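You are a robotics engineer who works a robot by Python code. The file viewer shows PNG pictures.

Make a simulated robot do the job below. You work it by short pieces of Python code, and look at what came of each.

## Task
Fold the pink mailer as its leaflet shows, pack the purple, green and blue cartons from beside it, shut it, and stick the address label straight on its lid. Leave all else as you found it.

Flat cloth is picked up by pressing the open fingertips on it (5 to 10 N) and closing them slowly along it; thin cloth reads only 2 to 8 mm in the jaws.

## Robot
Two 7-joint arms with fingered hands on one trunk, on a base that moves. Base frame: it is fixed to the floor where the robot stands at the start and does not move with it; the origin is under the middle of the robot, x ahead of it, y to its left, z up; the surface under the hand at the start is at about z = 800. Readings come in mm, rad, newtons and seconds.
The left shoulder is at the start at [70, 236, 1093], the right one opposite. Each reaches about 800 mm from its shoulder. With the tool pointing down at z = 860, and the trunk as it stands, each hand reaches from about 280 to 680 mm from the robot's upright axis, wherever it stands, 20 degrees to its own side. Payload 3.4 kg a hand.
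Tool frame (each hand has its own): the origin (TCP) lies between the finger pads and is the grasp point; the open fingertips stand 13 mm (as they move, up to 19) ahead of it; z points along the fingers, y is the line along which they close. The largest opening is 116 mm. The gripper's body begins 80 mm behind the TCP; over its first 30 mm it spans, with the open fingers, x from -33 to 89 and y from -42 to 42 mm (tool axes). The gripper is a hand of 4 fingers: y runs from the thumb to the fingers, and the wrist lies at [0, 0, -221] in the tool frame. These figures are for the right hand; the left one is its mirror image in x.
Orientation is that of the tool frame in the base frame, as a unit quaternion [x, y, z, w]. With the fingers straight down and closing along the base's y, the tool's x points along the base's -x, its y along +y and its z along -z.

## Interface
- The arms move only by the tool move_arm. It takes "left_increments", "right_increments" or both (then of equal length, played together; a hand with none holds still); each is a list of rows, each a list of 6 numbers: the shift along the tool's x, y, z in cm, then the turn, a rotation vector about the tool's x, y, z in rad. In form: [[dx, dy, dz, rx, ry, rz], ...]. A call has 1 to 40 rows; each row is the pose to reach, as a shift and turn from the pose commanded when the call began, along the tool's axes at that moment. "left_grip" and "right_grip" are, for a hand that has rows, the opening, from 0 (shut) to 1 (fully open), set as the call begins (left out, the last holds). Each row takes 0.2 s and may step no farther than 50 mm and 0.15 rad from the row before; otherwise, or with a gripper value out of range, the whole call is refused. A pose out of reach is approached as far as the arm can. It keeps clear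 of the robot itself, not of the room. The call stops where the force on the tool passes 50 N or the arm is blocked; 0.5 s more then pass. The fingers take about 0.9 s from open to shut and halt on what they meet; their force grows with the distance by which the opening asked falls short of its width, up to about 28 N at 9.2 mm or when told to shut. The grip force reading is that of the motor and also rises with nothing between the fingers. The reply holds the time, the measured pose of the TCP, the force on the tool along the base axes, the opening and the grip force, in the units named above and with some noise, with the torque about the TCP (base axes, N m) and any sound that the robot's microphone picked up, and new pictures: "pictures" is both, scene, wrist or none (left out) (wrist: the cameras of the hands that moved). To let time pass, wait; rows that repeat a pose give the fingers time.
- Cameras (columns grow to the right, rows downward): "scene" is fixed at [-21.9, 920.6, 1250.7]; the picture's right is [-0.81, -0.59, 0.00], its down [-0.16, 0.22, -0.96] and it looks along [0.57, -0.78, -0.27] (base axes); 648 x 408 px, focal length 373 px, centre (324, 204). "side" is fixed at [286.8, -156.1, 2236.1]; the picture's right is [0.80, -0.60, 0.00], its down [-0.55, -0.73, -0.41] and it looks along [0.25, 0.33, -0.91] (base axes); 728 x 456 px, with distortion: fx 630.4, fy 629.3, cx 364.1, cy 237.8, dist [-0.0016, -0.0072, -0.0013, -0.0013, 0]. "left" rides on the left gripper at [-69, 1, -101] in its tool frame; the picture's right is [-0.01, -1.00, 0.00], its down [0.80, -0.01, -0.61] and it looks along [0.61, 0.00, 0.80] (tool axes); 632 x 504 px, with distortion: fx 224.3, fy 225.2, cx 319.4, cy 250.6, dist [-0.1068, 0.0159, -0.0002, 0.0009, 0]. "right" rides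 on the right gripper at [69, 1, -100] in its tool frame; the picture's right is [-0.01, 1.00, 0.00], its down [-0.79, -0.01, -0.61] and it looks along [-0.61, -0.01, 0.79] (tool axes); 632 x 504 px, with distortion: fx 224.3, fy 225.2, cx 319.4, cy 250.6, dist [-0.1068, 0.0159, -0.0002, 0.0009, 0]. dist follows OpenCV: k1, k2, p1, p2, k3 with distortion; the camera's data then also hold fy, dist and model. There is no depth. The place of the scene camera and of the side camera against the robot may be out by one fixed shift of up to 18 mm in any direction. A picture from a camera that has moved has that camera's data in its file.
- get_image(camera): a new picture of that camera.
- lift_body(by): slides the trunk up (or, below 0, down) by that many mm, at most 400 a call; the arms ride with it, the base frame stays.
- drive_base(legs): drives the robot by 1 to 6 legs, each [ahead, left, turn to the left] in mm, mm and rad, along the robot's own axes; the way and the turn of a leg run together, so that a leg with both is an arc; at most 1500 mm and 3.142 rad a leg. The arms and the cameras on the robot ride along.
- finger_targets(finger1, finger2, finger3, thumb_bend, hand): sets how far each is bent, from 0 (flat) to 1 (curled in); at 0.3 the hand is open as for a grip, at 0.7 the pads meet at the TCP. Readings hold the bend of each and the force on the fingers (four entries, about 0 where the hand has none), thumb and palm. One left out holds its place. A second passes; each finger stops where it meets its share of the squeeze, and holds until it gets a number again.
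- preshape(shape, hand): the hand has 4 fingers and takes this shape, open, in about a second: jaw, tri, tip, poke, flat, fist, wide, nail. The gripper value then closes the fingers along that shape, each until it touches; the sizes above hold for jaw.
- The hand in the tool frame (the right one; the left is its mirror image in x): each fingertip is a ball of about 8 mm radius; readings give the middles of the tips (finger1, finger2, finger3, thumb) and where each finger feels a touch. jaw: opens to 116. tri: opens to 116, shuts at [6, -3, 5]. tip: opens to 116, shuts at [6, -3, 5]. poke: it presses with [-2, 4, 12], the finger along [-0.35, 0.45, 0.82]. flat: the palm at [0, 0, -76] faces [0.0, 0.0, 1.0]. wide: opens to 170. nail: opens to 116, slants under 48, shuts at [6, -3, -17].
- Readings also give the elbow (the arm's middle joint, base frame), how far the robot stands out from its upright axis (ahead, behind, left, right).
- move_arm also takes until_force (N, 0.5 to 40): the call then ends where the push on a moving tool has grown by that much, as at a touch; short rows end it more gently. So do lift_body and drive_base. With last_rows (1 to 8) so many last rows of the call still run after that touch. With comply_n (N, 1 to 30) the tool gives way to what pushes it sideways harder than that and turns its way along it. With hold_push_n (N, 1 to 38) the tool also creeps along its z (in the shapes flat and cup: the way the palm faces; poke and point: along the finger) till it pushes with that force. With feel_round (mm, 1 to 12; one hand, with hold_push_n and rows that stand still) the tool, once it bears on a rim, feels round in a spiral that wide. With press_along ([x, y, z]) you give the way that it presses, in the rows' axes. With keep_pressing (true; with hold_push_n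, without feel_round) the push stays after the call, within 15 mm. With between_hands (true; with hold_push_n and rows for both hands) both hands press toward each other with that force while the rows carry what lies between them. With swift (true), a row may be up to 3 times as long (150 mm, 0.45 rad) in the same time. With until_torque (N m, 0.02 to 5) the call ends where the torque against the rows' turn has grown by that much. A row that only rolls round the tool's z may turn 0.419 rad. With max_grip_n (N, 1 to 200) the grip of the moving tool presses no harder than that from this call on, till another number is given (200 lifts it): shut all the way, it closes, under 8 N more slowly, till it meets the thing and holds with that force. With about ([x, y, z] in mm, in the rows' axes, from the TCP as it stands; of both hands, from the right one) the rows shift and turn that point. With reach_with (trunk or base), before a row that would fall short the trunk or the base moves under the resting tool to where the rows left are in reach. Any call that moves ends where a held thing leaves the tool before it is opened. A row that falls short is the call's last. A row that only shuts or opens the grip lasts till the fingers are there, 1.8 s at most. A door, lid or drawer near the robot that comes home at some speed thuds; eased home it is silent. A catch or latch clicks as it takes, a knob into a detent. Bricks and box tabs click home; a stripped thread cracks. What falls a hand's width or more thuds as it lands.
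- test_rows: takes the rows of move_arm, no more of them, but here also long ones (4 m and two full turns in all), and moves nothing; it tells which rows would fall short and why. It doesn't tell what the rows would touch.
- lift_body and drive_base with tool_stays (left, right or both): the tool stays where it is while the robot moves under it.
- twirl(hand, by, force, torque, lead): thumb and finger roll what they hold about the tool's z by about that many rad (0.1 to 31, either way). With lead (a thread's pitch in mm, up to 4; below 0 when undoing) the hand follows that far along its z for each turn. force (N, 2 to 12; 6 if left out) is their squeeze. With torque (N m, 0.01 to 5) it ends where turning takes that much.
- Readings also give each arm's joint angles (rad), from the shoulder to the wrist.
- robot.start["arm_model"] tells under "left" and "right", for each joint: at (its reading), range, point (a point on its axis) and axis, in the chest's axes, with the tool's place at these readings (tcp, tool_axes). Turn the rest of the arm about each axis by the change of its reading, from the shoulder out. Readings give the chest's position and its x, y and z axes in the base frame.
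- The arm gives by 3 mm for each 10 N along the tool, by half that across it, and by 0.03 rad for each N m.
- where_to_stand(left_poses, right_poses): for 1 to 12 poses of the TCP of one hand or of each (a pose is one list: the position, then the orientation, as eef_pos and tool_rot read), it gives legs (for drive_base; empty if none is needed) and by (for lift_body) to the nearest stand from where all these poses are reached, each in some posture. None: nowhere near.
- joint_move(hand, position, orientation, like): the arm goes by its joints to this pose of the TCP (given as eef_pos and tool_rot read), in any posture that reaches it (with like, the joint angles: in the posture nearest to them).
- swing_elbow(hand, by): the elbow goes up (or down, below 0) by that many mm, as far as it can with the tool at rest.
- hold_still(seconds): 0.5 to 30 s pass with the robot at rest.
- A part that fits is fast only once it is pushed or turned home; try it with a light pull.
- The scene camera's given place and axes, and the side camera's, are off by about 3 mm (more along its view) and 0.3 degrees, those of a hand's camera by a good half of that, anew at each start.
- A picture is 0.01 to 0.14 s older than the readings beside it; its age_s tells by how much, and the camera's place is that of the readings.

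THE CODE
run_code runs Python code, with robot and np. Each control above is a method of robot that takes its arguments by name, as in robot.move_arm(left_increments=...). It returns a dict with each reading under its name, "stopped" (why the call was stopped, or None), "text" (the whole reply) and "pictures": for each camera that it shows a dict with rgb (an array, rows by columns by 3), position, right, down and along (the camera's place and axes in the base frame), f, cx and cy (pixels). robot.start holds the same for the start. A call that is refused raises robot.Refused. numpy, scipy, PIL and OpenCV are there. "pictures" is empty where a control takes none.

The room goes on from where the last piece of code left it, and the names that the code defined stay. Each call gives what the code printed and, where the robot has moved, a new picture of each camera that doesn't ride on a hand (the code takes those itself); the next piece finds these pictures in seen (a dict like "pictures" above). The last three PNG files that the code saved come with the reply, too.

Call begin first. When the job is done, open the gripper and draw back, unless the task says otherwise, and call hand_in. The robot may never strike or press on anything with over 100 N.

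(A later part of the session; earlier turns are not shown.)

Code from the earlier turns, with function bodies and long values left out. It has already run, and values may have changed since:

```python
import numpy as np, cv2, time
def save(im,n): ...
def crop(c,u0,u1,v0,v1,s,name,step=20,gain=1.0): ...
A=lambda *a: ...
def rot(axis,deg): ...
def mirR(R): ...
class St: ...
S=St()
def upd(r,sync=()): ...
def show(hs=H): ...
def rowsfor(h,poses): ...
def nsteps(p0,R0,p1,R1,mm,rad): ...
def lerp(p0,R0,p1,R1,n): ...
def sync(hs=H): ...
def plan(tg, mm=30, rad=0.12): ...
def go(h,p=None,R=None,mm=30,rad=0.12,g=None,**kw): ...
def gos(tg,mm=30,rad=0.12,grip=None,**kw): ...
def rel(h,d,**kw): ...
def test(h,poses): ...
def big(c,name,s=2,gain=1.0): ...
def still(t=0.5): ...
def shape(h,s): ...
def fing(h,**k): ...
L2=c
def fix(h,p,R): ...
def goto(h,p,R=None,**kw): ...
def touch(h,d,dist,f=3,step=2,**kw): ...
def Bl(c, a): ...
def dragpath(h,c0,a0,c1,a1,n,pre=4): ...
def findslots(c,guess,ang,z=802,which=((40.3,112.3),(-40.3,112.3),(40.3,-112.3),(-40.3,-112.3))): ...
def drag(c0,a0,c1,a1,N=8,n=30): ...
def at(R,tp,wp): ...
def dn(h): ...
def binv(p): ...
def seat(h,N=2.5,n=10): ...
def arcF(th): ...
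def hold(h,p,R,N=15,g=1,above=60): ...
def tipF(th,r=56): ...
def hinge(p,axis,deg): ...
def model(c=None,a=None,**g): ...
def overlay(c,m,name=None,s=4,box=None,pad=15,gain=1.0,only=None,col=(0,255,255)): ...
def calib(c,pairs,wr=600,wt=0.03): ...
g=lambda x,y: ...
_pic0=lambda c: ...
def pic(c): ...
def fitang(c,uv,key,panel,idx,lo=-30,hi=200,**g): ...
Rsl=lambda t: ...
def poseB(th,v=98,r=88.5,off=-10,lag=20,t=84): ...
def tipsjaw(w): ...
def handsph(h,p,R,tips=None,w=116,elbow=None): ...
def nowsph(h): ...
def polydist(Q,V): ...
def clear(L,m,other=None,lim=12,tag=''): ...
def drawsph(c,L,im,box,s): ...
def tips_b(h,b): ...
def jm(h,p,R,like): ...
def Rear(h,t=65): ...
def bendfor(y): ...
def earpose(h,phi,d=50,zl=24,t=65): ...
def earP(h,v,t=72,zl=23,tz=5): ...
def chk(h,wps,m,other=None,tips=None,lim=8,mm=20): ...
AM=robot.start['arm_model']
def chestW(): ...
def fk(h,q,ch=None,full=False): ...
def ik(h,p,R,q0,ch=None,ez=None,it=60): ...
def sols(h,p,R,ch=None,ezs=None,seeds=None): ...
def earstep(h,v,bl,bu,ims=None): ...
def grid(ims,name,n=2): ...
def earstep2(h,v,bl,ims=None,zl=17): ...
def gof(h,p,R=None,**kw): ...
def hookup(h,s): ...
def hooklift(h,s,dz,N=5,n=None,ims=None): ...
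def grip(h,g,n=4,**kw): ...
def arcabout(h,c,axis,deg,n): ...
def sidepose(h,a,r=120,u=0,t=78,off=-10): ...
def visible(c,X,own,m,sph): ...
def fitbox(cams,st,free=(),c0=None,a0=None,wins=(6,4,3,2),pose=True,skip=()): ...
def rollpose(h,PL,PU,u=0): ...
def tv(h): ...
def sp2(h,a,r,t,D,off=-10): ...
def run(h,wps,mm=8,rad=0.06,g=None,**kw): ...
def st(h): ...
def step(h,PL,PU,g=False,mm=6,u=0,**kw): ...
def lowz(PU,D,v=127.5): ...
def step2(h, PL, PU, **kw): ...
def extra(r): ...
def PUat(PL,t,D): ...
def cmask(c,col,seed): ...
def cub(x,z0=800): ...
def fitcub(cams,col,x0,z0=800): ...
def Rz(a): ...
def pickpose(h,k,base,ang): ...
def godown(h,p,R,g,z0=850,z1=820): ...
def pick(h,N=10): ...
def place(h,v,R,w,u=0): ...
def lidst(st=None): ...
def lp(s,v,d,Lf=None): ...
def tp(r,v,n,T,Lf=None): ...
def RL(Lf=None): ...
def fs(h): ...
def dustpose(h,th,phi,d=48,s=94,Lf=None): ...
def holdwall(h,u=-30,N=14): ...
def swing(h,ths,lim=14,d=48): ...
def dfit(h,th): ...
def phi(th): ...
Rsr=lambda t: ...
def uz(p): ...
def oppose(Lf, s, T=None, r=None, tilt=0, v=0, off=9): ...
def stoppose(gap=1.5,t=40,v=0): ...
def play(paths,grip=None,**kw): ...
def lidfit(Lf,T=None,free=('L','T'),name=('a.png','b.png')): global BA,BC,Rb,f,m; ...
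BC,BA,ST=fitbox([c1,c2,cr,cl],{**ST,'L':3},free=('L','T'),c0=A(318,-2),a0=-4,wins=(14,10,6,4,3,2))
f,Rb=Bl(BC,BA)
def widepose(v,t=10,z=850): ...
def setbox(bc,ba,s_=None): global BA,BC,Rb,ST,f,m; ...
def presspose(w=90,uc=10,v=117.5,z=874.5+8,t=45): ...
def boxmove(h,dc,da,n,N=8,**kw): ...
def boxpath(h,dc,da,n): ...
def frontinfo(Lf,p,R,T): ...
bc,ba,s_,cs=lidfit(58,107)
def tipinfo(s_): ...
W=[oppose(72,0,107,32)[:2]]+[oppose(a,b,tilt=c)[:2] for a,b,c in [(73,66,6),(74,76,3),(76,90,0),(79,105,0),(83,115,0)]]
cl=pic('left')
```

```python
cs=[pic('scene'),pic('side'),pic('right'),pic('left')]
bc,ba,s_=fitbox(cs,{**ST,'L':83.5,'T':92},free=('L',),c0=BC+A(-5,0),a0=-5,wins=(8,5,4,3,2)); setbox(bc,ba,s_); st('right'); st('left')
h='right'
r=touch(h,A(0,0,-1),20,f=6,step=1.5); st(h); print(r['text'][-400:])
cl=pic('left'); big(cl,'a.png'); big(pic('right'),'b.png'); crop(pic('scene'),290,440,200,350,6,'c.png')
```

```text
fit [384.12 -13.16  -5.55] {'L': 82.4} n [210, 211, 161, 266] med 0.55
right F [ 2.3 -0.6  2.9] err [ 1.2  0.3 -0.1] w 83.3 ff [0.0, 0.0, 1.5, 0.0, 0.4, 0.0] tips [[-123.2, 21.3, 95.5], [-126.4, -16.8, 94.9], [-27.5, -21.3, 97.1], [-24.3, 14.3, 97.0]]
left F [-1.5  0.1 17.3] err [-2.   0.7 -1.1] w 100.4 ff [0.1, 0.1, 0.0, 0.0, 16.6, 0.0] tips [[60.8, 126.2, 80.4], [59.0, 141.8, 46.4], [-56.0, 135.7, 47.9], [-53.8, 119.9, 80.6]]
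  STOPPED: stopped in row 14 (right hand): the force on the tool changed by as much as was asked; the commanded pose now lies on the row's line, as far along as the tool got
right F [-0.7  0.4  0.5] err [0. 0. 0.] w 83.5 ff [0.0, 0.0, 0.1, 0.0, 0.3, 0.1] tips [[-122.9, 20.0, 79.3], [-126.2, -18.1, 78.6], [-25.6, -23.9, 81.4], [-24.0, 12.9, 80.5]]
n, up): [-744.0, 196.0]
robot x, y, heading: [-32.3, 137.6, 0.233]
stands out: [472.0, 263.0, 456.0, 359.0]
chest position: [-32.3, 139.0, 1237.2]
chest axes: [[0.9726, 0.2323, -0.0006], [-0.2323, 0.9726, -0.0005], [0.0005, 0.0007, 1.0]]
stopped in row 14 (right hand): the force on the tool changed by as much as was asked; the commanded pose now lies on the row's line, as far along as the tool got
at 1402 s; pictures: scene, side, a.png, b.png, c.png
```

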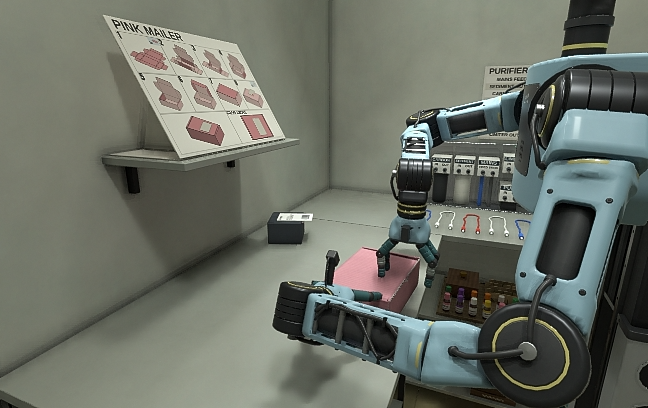

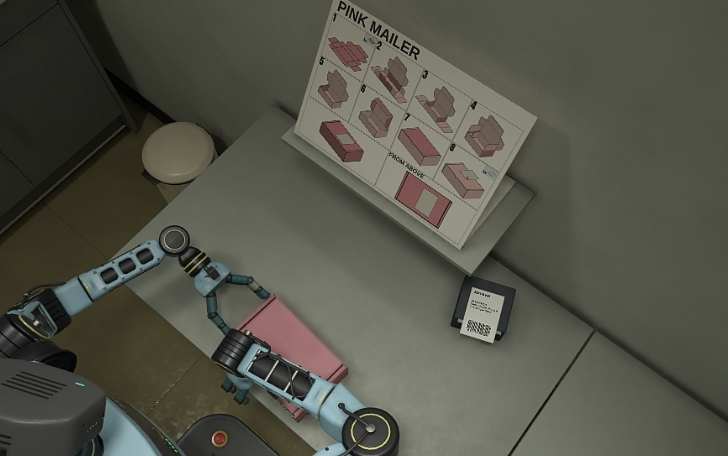

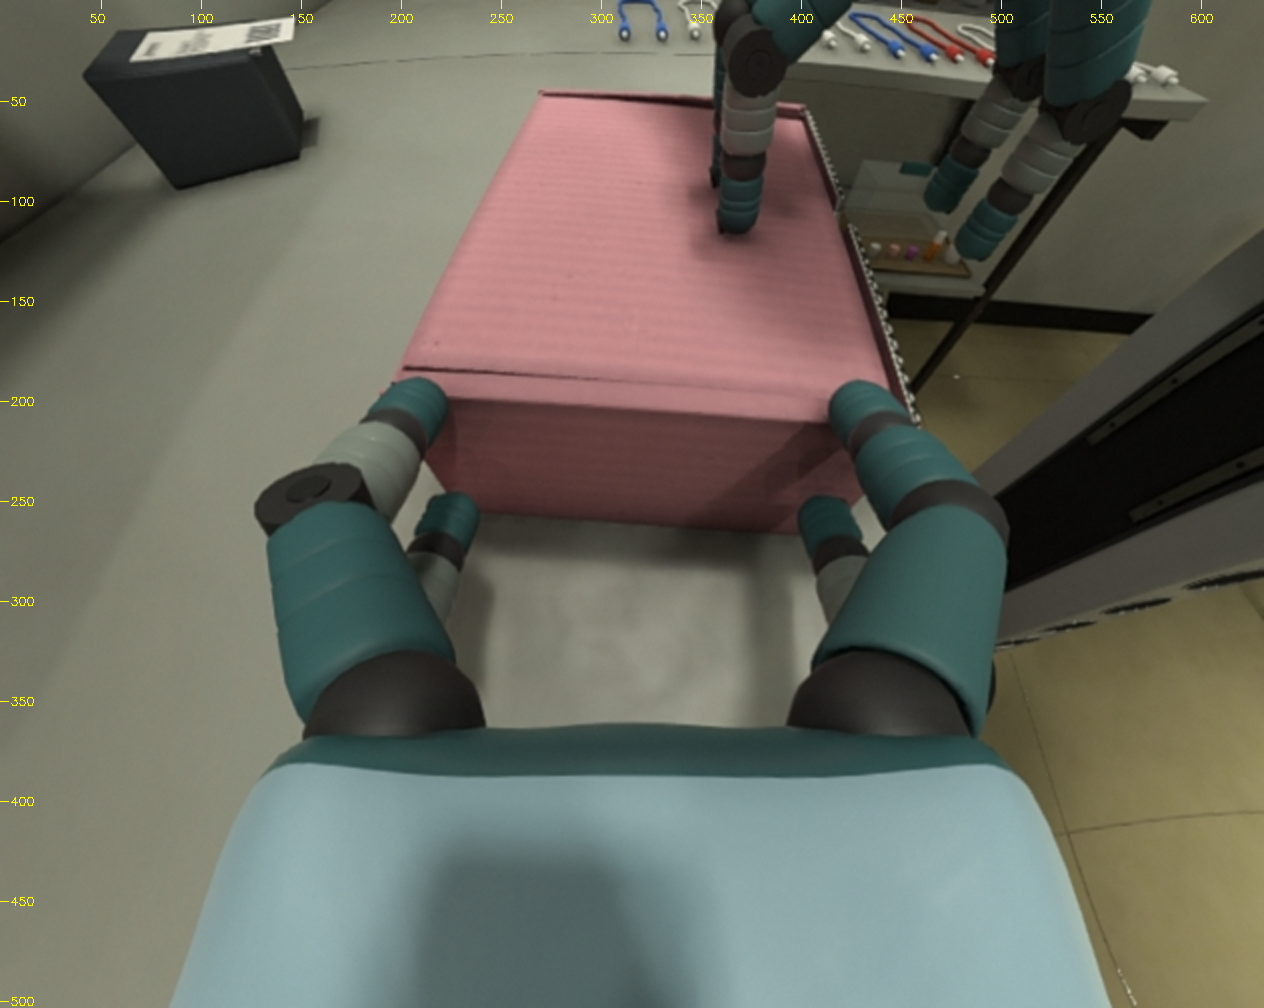

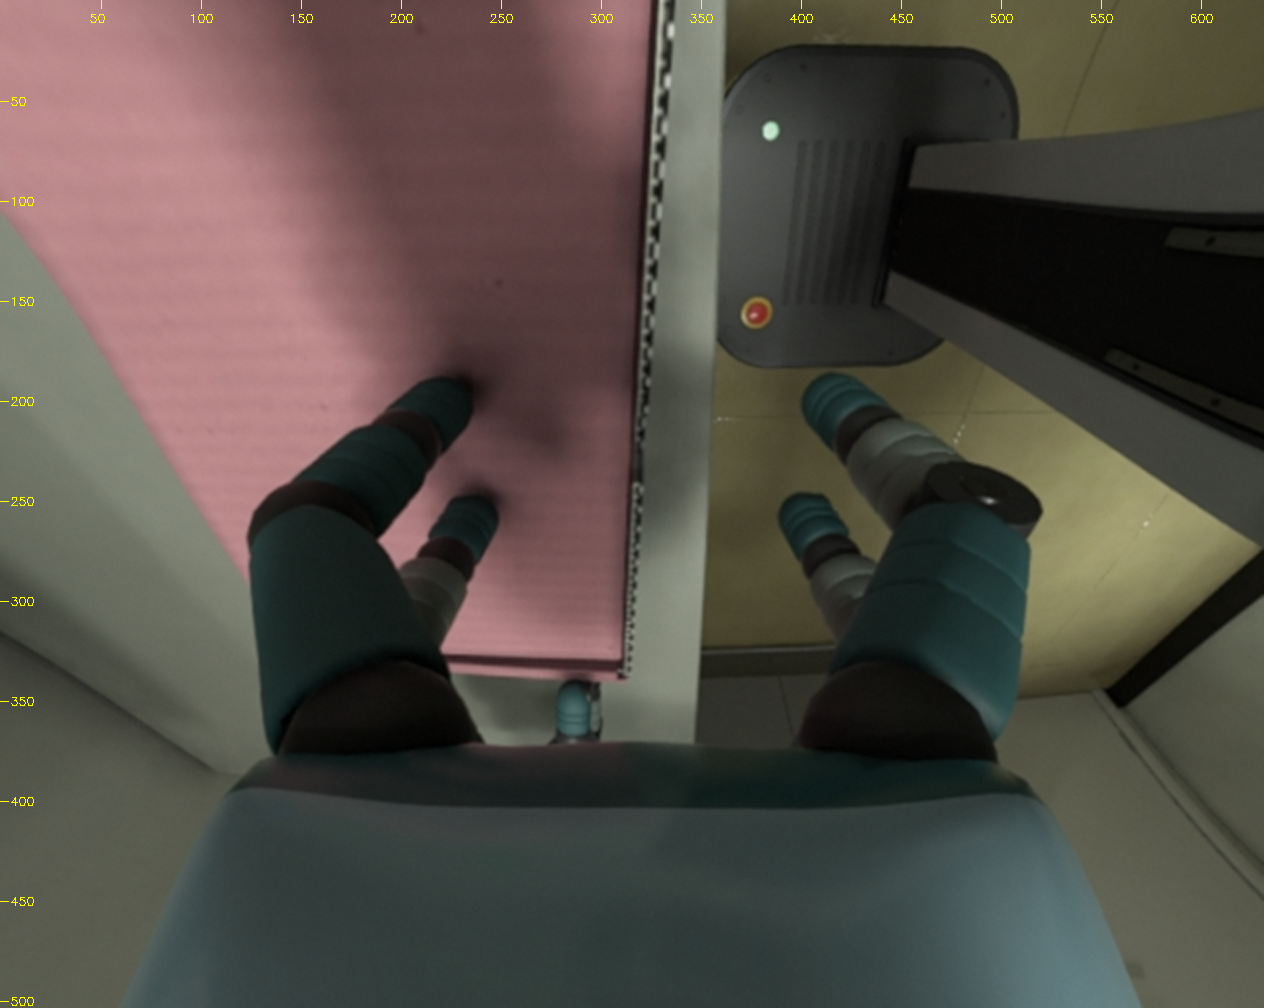

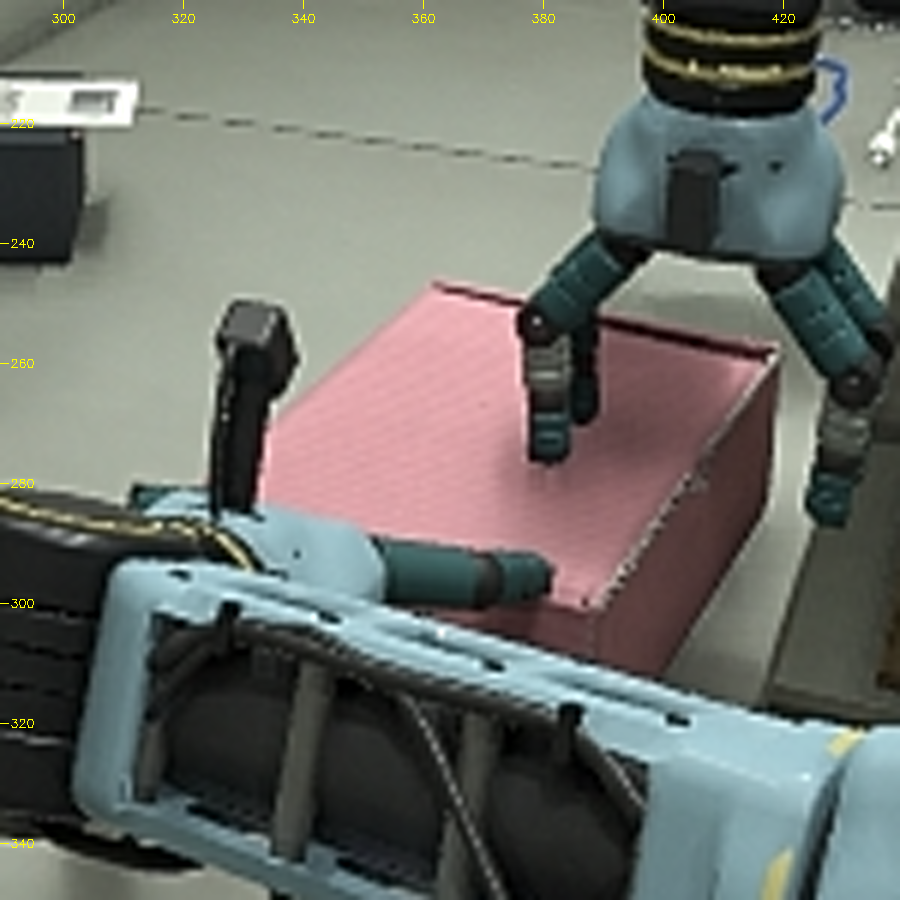

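```python
import re
print([l for l in r['text'].split('\n') if 'sound' in l.lower() or 'click' in l.lower()], r.keys())
h='right'; sync(h); run(h,[(S.cp[h]+A(0,0,12),S.cR[h])],mm=3); run(h,[(S.cp[h]+A(40,0,90),S.cR[h])],mm=15)
h='left'; sync(h); run(h,[(S.cp[h]+A(0,2,8),S.cR[h])],mm=3); run(h,[(S.cp[h]+A(0,50,20),S.cR[h])],mm=12)
still(2)
cs=[pic('scene'),pic('side'),pic('right'),pic('left')]
bc,ba,s_=fitbox(cs,{**ST,'L':91,'T':90},free=('L',),wins=(5,4,3,2),skip=('dl','dr','T','il','ir','eFl','eFr','eBl','eBr')); setbox(bc,ba,s_)
big(cs[3],'a.png'); big(cs[2],'b.png'); crop(cs[0],290,440,200,350,6,'c.png')
```

```text
[] dict_keys(['stopped', 'text', 'time', 'left_eef_pos', 'left_tool_rot', 'left_wrist_force', 'left_still pressing with', 'left_torque', 'left_grip_width', 'left_finger_force', 'left_shape', 'left_bend', 'left_finger forces', 'left_fingertips', 'left_touch', 'left_joint angles', 'left_elbow', 'right_eef_pos', 'right_tool_rot', 'right_wrist_force', 'right_torque', 'right_grip_width', 'right_finger_force', 'right_shape', 'right_bend', 'right_finger forces', 'right_fingertips', 'right_joint angles', 'right_elbow', "right joints allow a turn about the tool's z of", 'trunk travel left (down, up)', 'robot x, y, heading', 'stands out', 'chest position', 'chest axes', 'stopped in row 14 (right hand)', 'pictures'])
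fit [386.89 -13.48  -5.47] {'L': 90.0} n [204, 186, 204, 354] med 0.47
at 1410 s; pictures: scene, side, a.png, b.png, c.png
```

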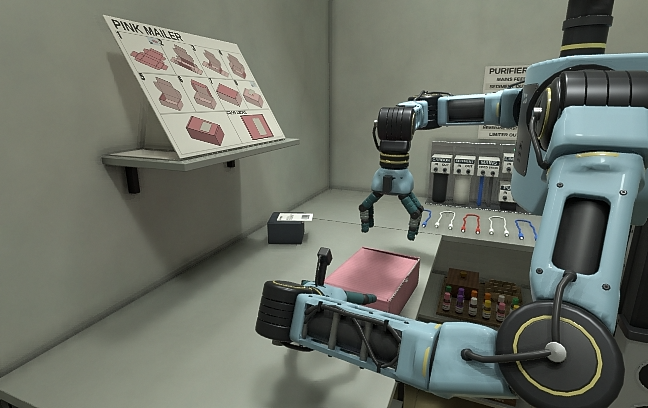

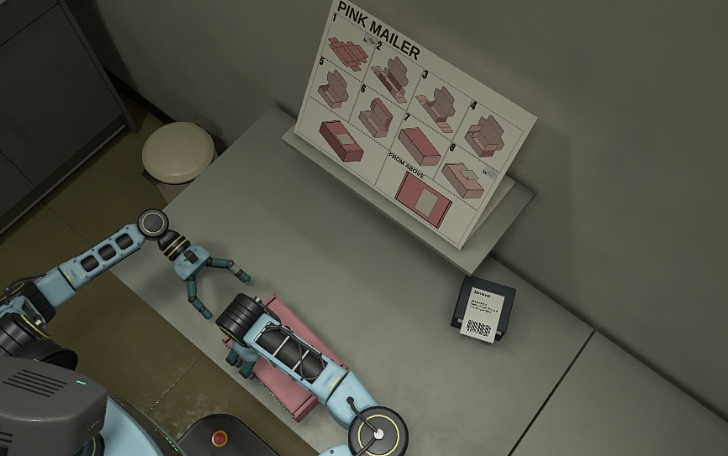

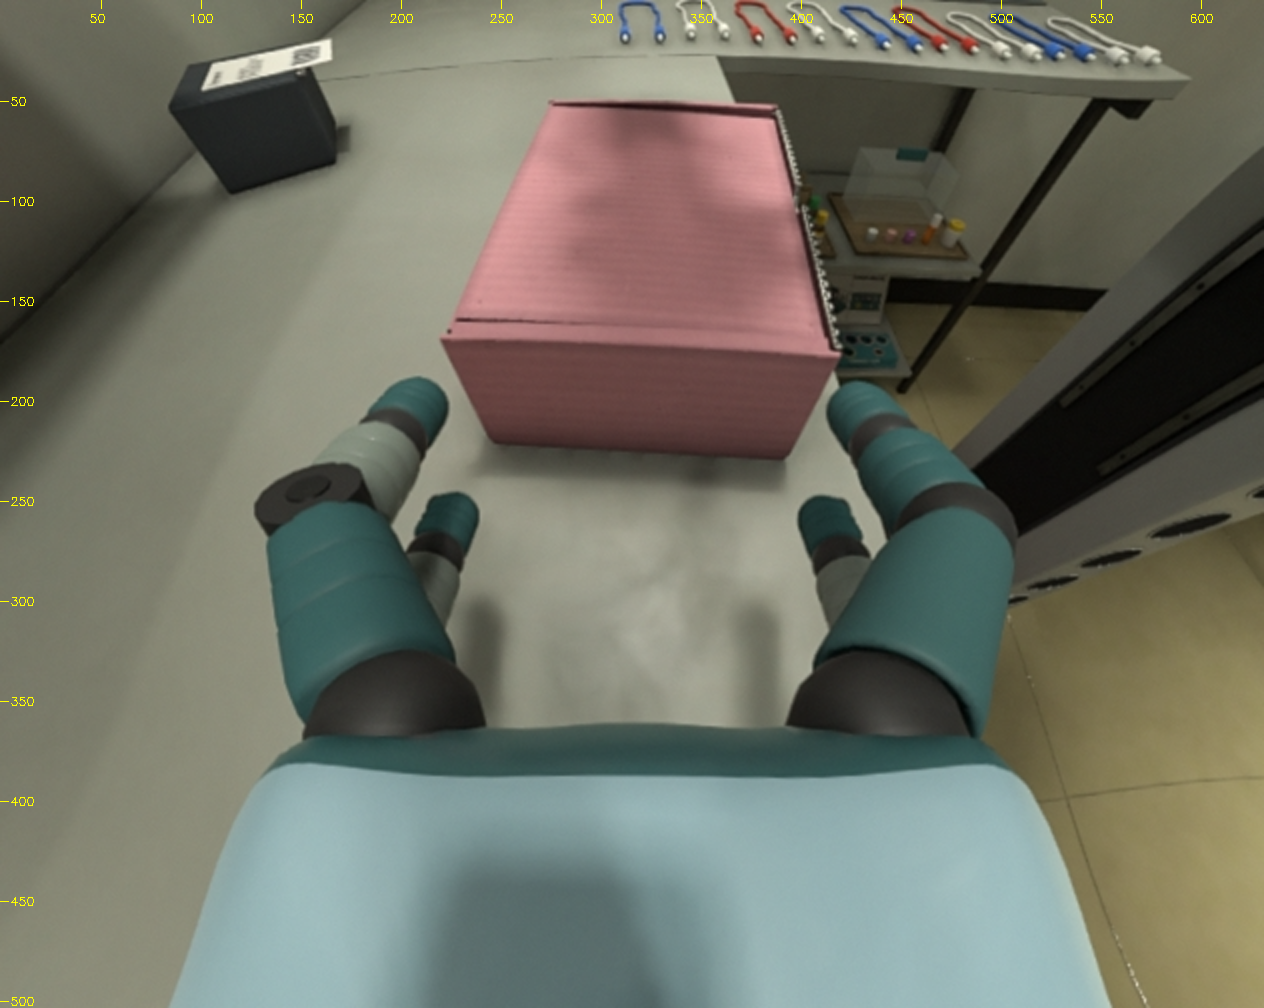

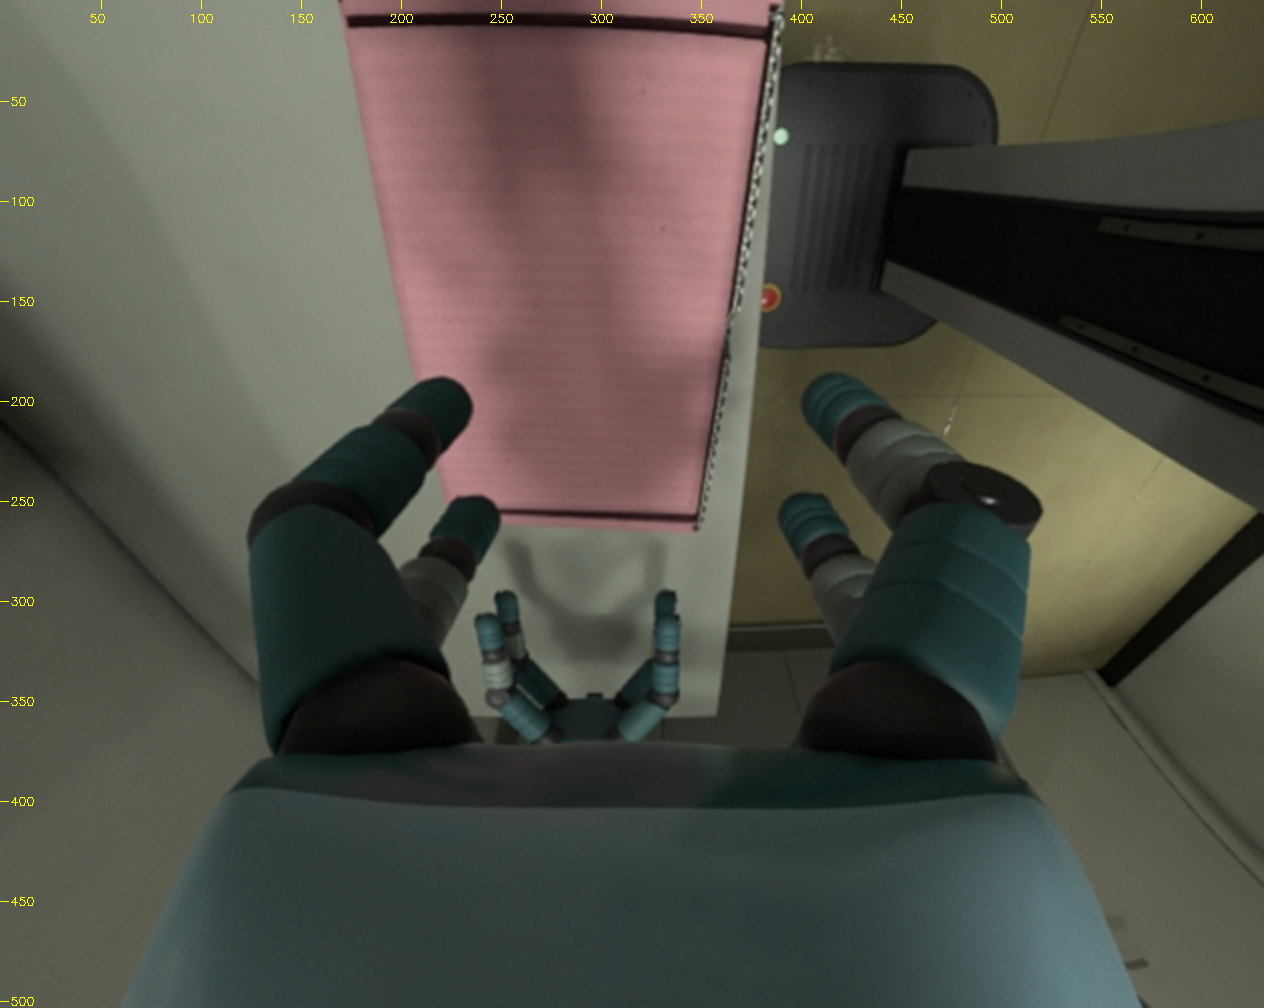

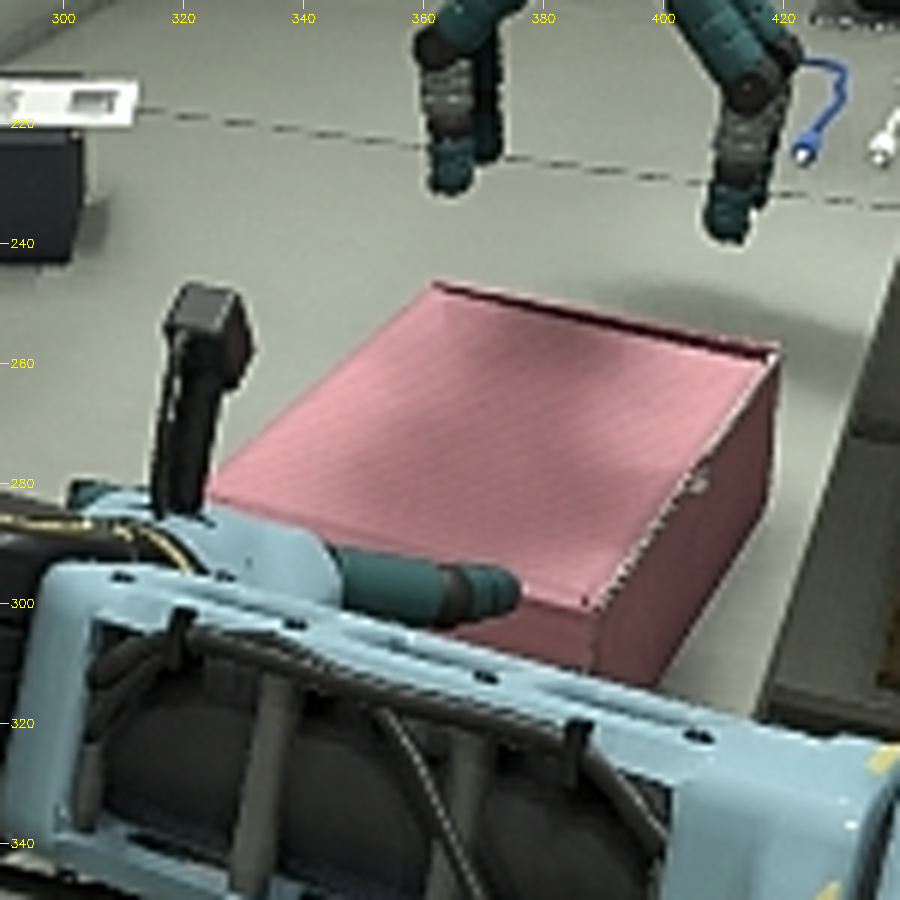

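```python
L_=[]
for k,v in list(globals().items()):
    if isinstance(v,dict) and 'rgb' in v: L_.append((k,v))
    elif isinstance(v,(list,tuple)) and len(v) and isinstance(v[0],dict) and 'rgb' in v[0]: L_+=[(k+'[%d]'%i,x) for i,x in enumerate(v)]
print([k for k,_ in L_])
th=[cv2.putText(cv2.resize(v['rgb'],(210,160)),k,(3,14),0,.5,(255,255,0),1) for k,v in L_]
while len(th)%6: th.append(np.zeros_like(th[0]))
save(np.vstack([np.hstack(th[i:i+6]) for i in range(0,len(th),6)]),'a.png')
import os; print([x for x in os.listdir('.') if x.endswith('png')])
```

```text
['c', 'sc', 'sd', 'L1', 'L2', 'C1', 'SC', 'SD', 'c1', 'c2', 'c3', 'SCf', 'SDf', 'SCc', 'SDc', 'cs[0]', 'cs[1]', 'cs[2]', 'cs[3]', 'cs1', 'cams[0]', 'cams[1]', 'cams[2]', 'cl', 'cr', 'cA', 'v0', 'v1']
['r.png', 'a.png', 'c.png', 's.png', 'l.png', 'b.png']
at 1410 s; pictures: a.png
```

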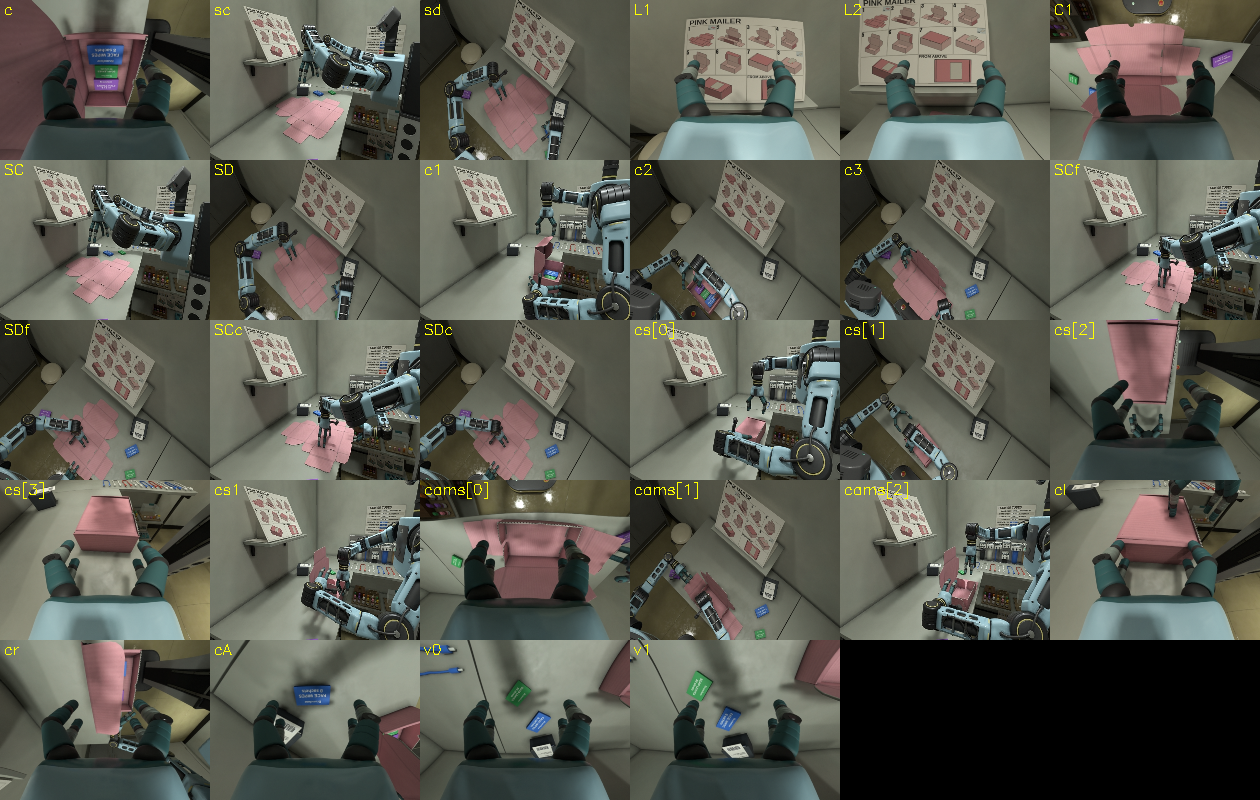

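```python
crop(L2,60,480,0,300,3,'a.png',step=0,gain=1.2); crop(L2,330,470,50,190,8,'b.png',step=0,gain=1.3); crop(L2,250,420,160,290,7,'c.png',step=20,gain=1.2)
```

```text
at 1410 s; pictures: a.png, b.png, c.png
```

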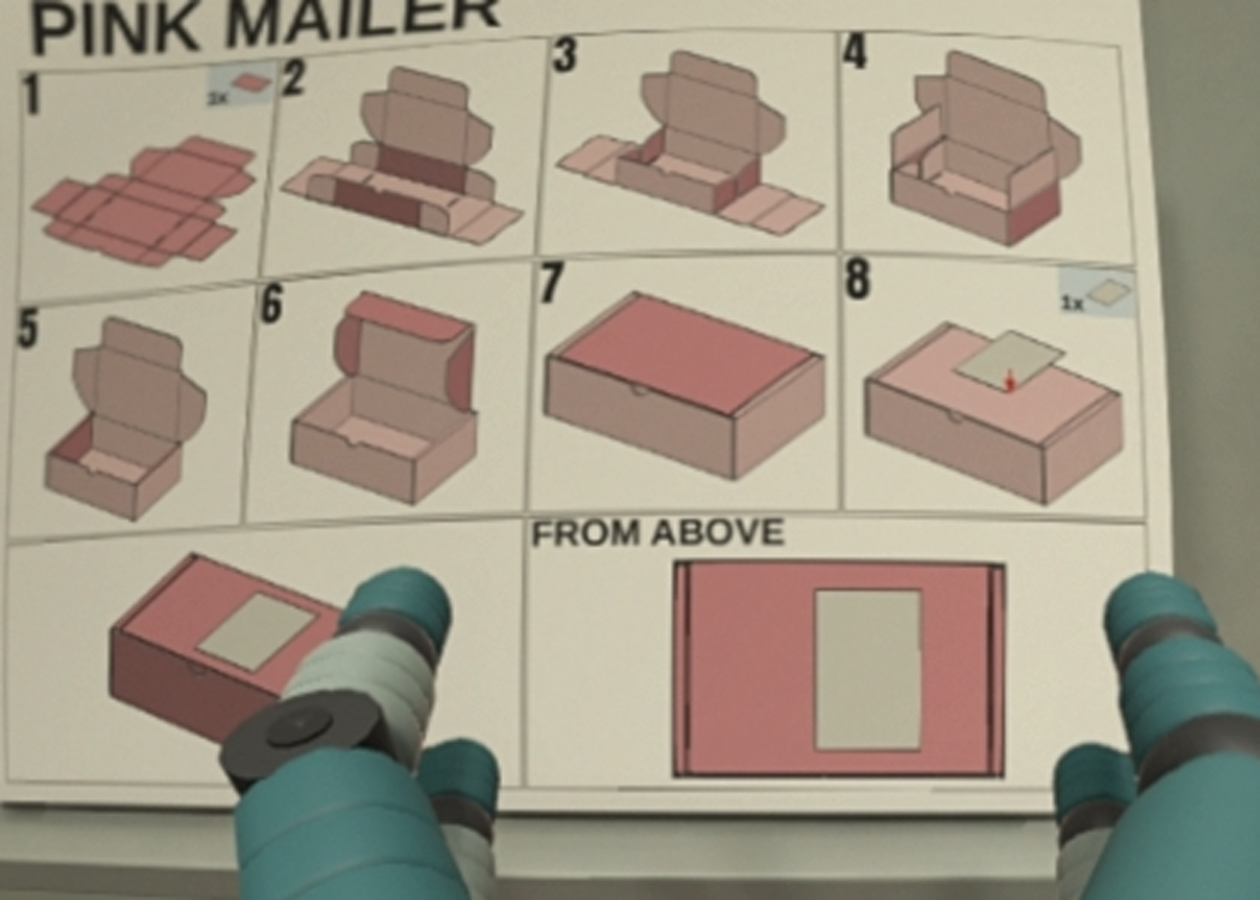

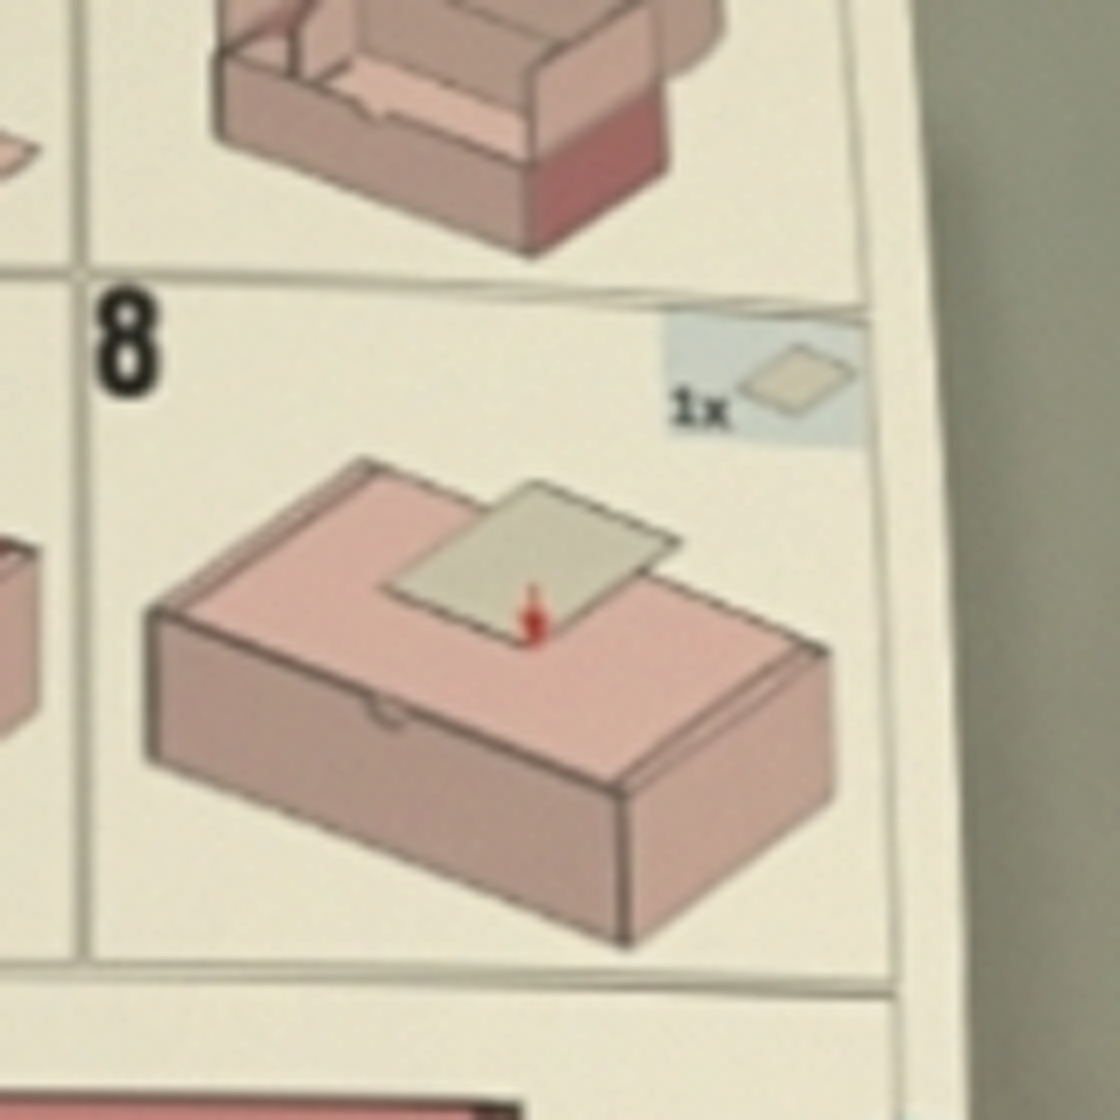

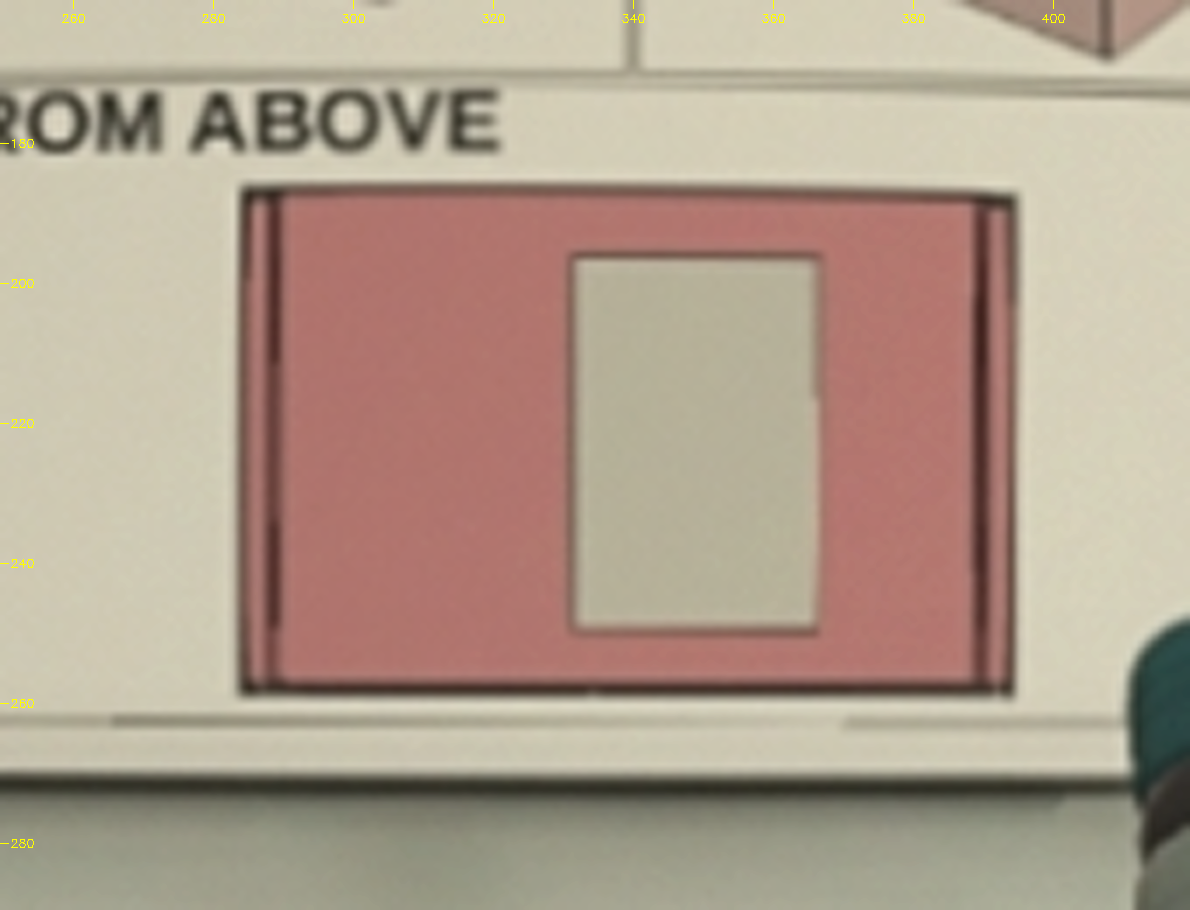

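```python
def Rlab(yaw,pitch,up=1):
    z=rot([0,0,1],yaw)@A(np.cos(np.radians(pitch)),0,-np.sin(np.radians(pitch))); y=up*rot([0,0,1],yaw)@A(np.sin(np.radians(pitch)),0,np.cos(np.radians(pitch)))
    return np.array([np.cross(y,z),y,z]).T
seeds=[[0.45,0.55,-0.25,1,2.1,-1.7,-0.1],[0.3,0.4,0,1.2,0,0.5,0],[0.3,0.4,0,1.2,0,0.5,1.5],[0.3,0.4,0,1.2,0,0.5,-1.5],[0.3,0.4,0,1.2,1.5,-1,1.5],[0.3,0.4,0,1.2,1.5,-1,-1.5],[0.3,0.4,0,1.2,-1.5,1,0]]
print(np.array(AM['right']['range']).round(2).tolist())
for up in (1,-1):
    print('UP',up)
    for name,p,R,ch in (('pick',A(686,-319,875),Rlab(21,0,up),A(0,0,1140)),('place',f(-50,-21,903),Rlab(BA,15,up),A(-200,0,1140))):
        print(name); sols('right',p,R,ch=(ch,np.eye(3)),ezs=[900,960,1030],seeds=seeds)
```

```text
[[-1.15, 2.97], [-0.4, 2.57], [-2.57, 2.57], [0.03, 2.51], [-2.86, 2.86], [-2.01, 2.01], [-3.0, 3.0]]
UP 1
pick
 ez 960 [ 0.47  0.73 -0.58  1.15 -0.01  0.34  0.85] elb [ 187. -407.  960.] margin 1.11
 ez 1030 [ 0.93  0.92 -1.45  1.15  1.15  0.53  0.19] elb [ 220. -438. 1030.] margin 1.11
place
 ez 900 [ 0.44  0.25 -1.08  1.88 -0.71 -1.37  1.21] elb [  -6. -279.  900.] margin 0.63
 ez 900 [ 0.44  0.25 -1.08  1.88  2.43  1.37 -1.93] elb [  -6. -279.  900.] margin 0.43
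 ez 960 [ 0.81  0.36 -1.43  1.88 -0.45 -1.56  1.5 ] elb [  62. -308.  960.] margin 0.45
 ez 960 [ 0.81  0.36 -1.43  1.88  2.69  1.56 -1.64] elb [  62. -308.  960.] margin 0.17
 ez 1030 [ 1.16  0.35 -1.77  1.88 -0.19 -1.65  1.79] elb [ 109. -306. 1030.] margin 0.35
UP -1
pick
 ez 960 [ 0.47  0.73 -0.58  1.15 -0.01  0.34 -2.29] elb [ 187. -407.  960.] margin 0.71
 ez 1030 [ 0.93  0.92 -1.45  1.15  1.15  0.53 -2.95] elb [ 220. -438. 1030.] margin 0.05
place
 ez 900 [ 0.44  0.25 -1.08  1.88 -0.71 -1.37 -1.93] elb [  -6. -279.  900.] margin 0.63
 ez 900 [ 0.44  0.25 -1.08  1.88  2.43  1.37  1.21] elb [  -6. -279.  900.] margin 0.43
 ez 960 [ 0.81  0.36 -1.43  1.88 -0.45 -1.56 -1.64] elb [  62. -308.  960.] margin 0.45
 ez 960 [ 0.81  0.36 -1.43  1.88  2.69  1.56  1.5 ] elb [  62. -308.  960.] margin 0.17
 ez 1030 [ 1.16  0.35 -1.77  1.88 -0.19 -1.65 -1.35] elb [ 109. -306. 1030.] margin 0.35
at 1410 s; pictures: none, as the robot has not moved
```

```python
Rv=stoppose(t=50)[1]
gos({'left':[(A(400,230,1050),Rv)],'right':[(A(450,-230,1080),S.cR['right'])]},mm=25,rad=0.1)
r=robot.lift_body(by=-100); upd(r,sync=('left','right')); print(chestW()[0].round(0),S.p['left'].round(0),S.p['right'].round(0))
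Rview=Rlab(21,15,1)@rot([0,0,1],90); pv=A(612,-347,935); print(Rview.round(2))
sols('right',pv,Rview,ezs=[930,980],seeds=seeds)
```

```text
[   3.    1. 1138.] [396. 227. 947.] [ 450. -232.  979.]
[[ 0.24  0.36  0.9 ]
 [ 0.09 -0.93  0.35]
 [ 0.97  0.   -0.26]]
 ez 930 [ 0.08  0.68  0.11  1.74  1.28 -0.64  0.99] elb [ 114. -411.  930.] margin 0.77
 ez 930 [ 0.08  0.68  0.11  1.74 -1.86  0.64 -2.15] elb [ 114. -411.  930.] margin 0.77
 ez 980 [ 0.07  0.96 -0.1   1.74  1.42 -0.4   1.1 ] elb [ 110. -458.  980.] margin 0.77
 ez 980 [ 0.08  0.96 -0.1   1.74 -1.73  0.4  -2.04] elb [ 110. -458.  980.] margin 0.77
at 1415 s; pictures: scene, side
```

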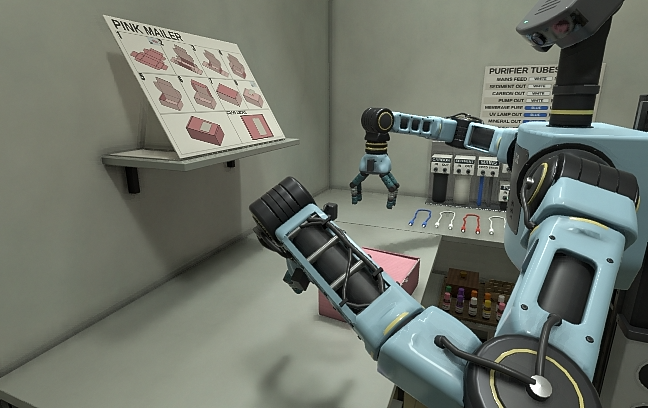

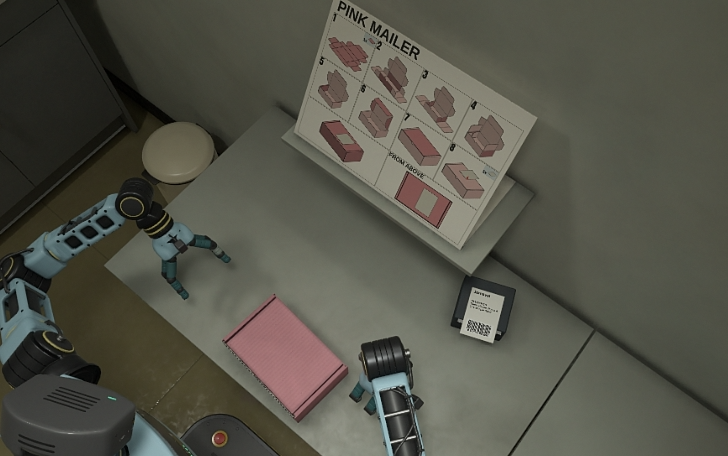

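```python
h='right'
print(S.r['left_elbow'])
Rp=Rlab(21,0,1); ax=rot([0,0,1],21)@A(1,0,0); N0=A(681,-321.5,875)
go(h,A(500,-330,1020),mm=25)
p1=N0-ax*130+A(0,0,110)
sols(h,p1,Rp,ezs=[930,980],seeds=seeds)
```

```text
[-12.8, 633.1, 1014.5]
 ez 930 [-0.2   0.68  0.33  1.89  1.78 -0.47 -0.99] elb [  55. -417.  930.] margin 0.62
 ez 930 [-0.2   0.68  0.33  1.89 -1.36  0.47  2.15] elb [  55. -417.  930.] margin 0.62
 ez 980 [-0.31  0.94  0.24  1.89  2.26 -0.25 -1.29] elb [  48. -461.  980.] margin 0.61
 ez 980 [-0.31  0.94  0.24  1.89 -0.89  0.25  1.86] elb [  48. -461.  980.] margin 0.62
at 1416 s; pictures: scene, side
```

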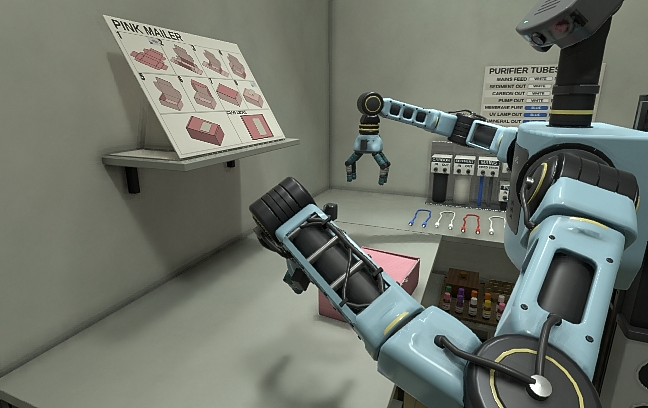

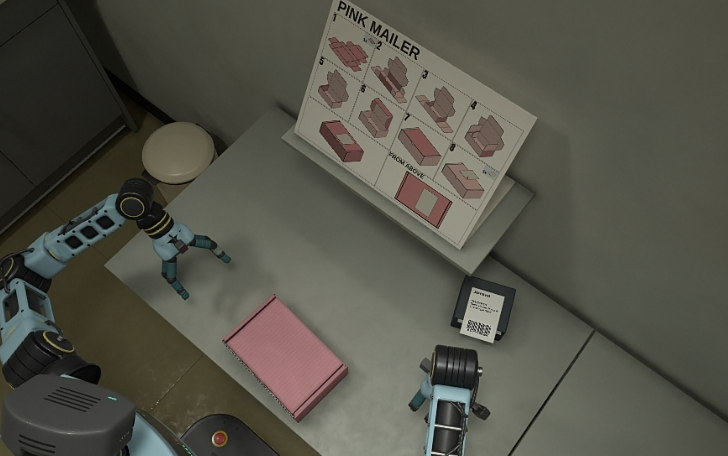

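```python
h='right'
p1=N0-ax*110+A(0,0,85)
qg,e,el=ik(h,p1,Rp,[-0.31,0.94,0.24,1.89,-0.89,0.25,1.86],ez=1000); print(qg.round(2),e,el.round(0))
q0=np.array(S.r['right_joint angles']); print(q0)
for t in np.linspace(0,1,11):
    p,R,pts,_=fk(h,q0+(qg-q0)*t,None,True); print(round(t,1),p.round(0),'wrist',pts[5].round(0),'elbow',pts[3].round(0))
```

```text
[-0.2   1.06 -0.    1.8  -0.1   0.19  1.12] 0.0003246384682254604 [  71. -475. 1000.]
[ 1.71  1.04 -1.44  1.57  1.64 -1.82 -2.56]
0.0 [ 498. -333. 1021.] wrist [ 496. -333. 1242.] elbow [ 230. -459. 1164.]
0.1 [ 544. -327.  990.] wrist [ 499. -332. 1207.] elbow [ 231. -459. 1137.]
0.2 [ 585. -326.  968.] wrist [ 498. -335. 1172.] elbow [ 227. -460. 1111.]
0.3 [ 619. -330.  955.] wrist [ 494. -341. 1138.] elbow [ 219. -461. 1085.]
0.4 [ 644. -338.  950.] wrist [ 486. -349. 1105.] elbow [ 206. -463. 1062.]
0.5 [ 658. -350.  951.] wrist [ 474. -360. 1074.] elbow [ 190. -464. 1041.]
0.6 [ 662. -362.  956.] wrist [ 460. -374. 1045.] elbow [ 170. -466. 1024.]
0.7 [ 655. -371.  963.] wrist [ 441. -389. 1019.] elbow [ 147. -468. 1011.]
0.8 [ 638. -374.  968.] wrist [ 420. -406.  995.] elbow [ 123. -470. 1003.]
0.9 [ 612. -371.  968.] wrist [ 397. -423.  976.] elbow [  97. -473.  999.]
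1.0 [ 578. -361.  960.] wrist [ 372. -440.  960.] elbow [  71. -475. 1000.]
at 1416 s; pictures: none, as the robot has not moved
```

```python
h='right'
go(h,A(440,-350,1040),mm=25,g=40/116)
p1=N0-ax*150+A(0,0,110)
qg,e,el=ik(h,p1,Rp,qg,ez=1010); print(qg.round(2),e,el.round(0))
q0=np.array(S.r['right_joint angles'])
P_=np.array([fk(h,q0+(qg-q0)*t)[0] for t in np.linspace(0,1,11)]); print(P_.max(0),P_.min(0))
if P_[:,2].min()>960 and P_[:,0].max()<640:
    jm(h,p1,Rp,qg); print(S.r['right_joint angles'])
    p2=N0-ax*45+A(0,0,55)
    test(h,[(p2,Rp),(N0-ax*45,Rp),(N0+ax*5,Rp)])
    go(h,p2,Rp,mm=15); fix(h,p2,Rp); print(S.r['right_joint angles'],S.r['right_elbow'])
    cA=pic('right'); big(cA,'a.png'); crop(pic('side'),410,560,250,400,6,'b.png')
```

```text
[-0.5   1.04  0.32  1.94 -0.34  0.21  1.4 ] 0.0002219878748252499 [  31. -478. 1010.]
[ 639.27 -342.54 1039.23] [ 438.59 -380.02  984.97]
right p [ 541.6 -375.3  984.1] err [0. 0. 0.] z [ 0.93  0.36 -0.  ] y [0. 0. 1.] F [-0.4  0.7 -0.1] w 40.1 ff [0.0, 0.1, 0.1, 0.1, 0.0, 0.0]
    q [-0.51  1.04  0.34  1.94 -0.34  0.22  1.4 ] elb [  28. -476. 1011.] bend [0.56, 0.56, 0.56, 0.56] t 1422.1
[-0.511, 1.045, 0.337, 1.941, -0.339, 0.215, 1.396]
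every row is in reach
right fingertips at the last pose, as now bent (base frame): [[701.0, 7.0, 904.0], [723.0, -24.0, 905.0], [722.0, -25.0, 849.0], [701.0, 6.0, 848.0]]
[0.171, 0.888, -0.278, 1.559, -0.408, 0.206, 1.302] [194.3, -261.0, 966.7]
at 1425 s; pictures: scene, side, a.png, b.png
```

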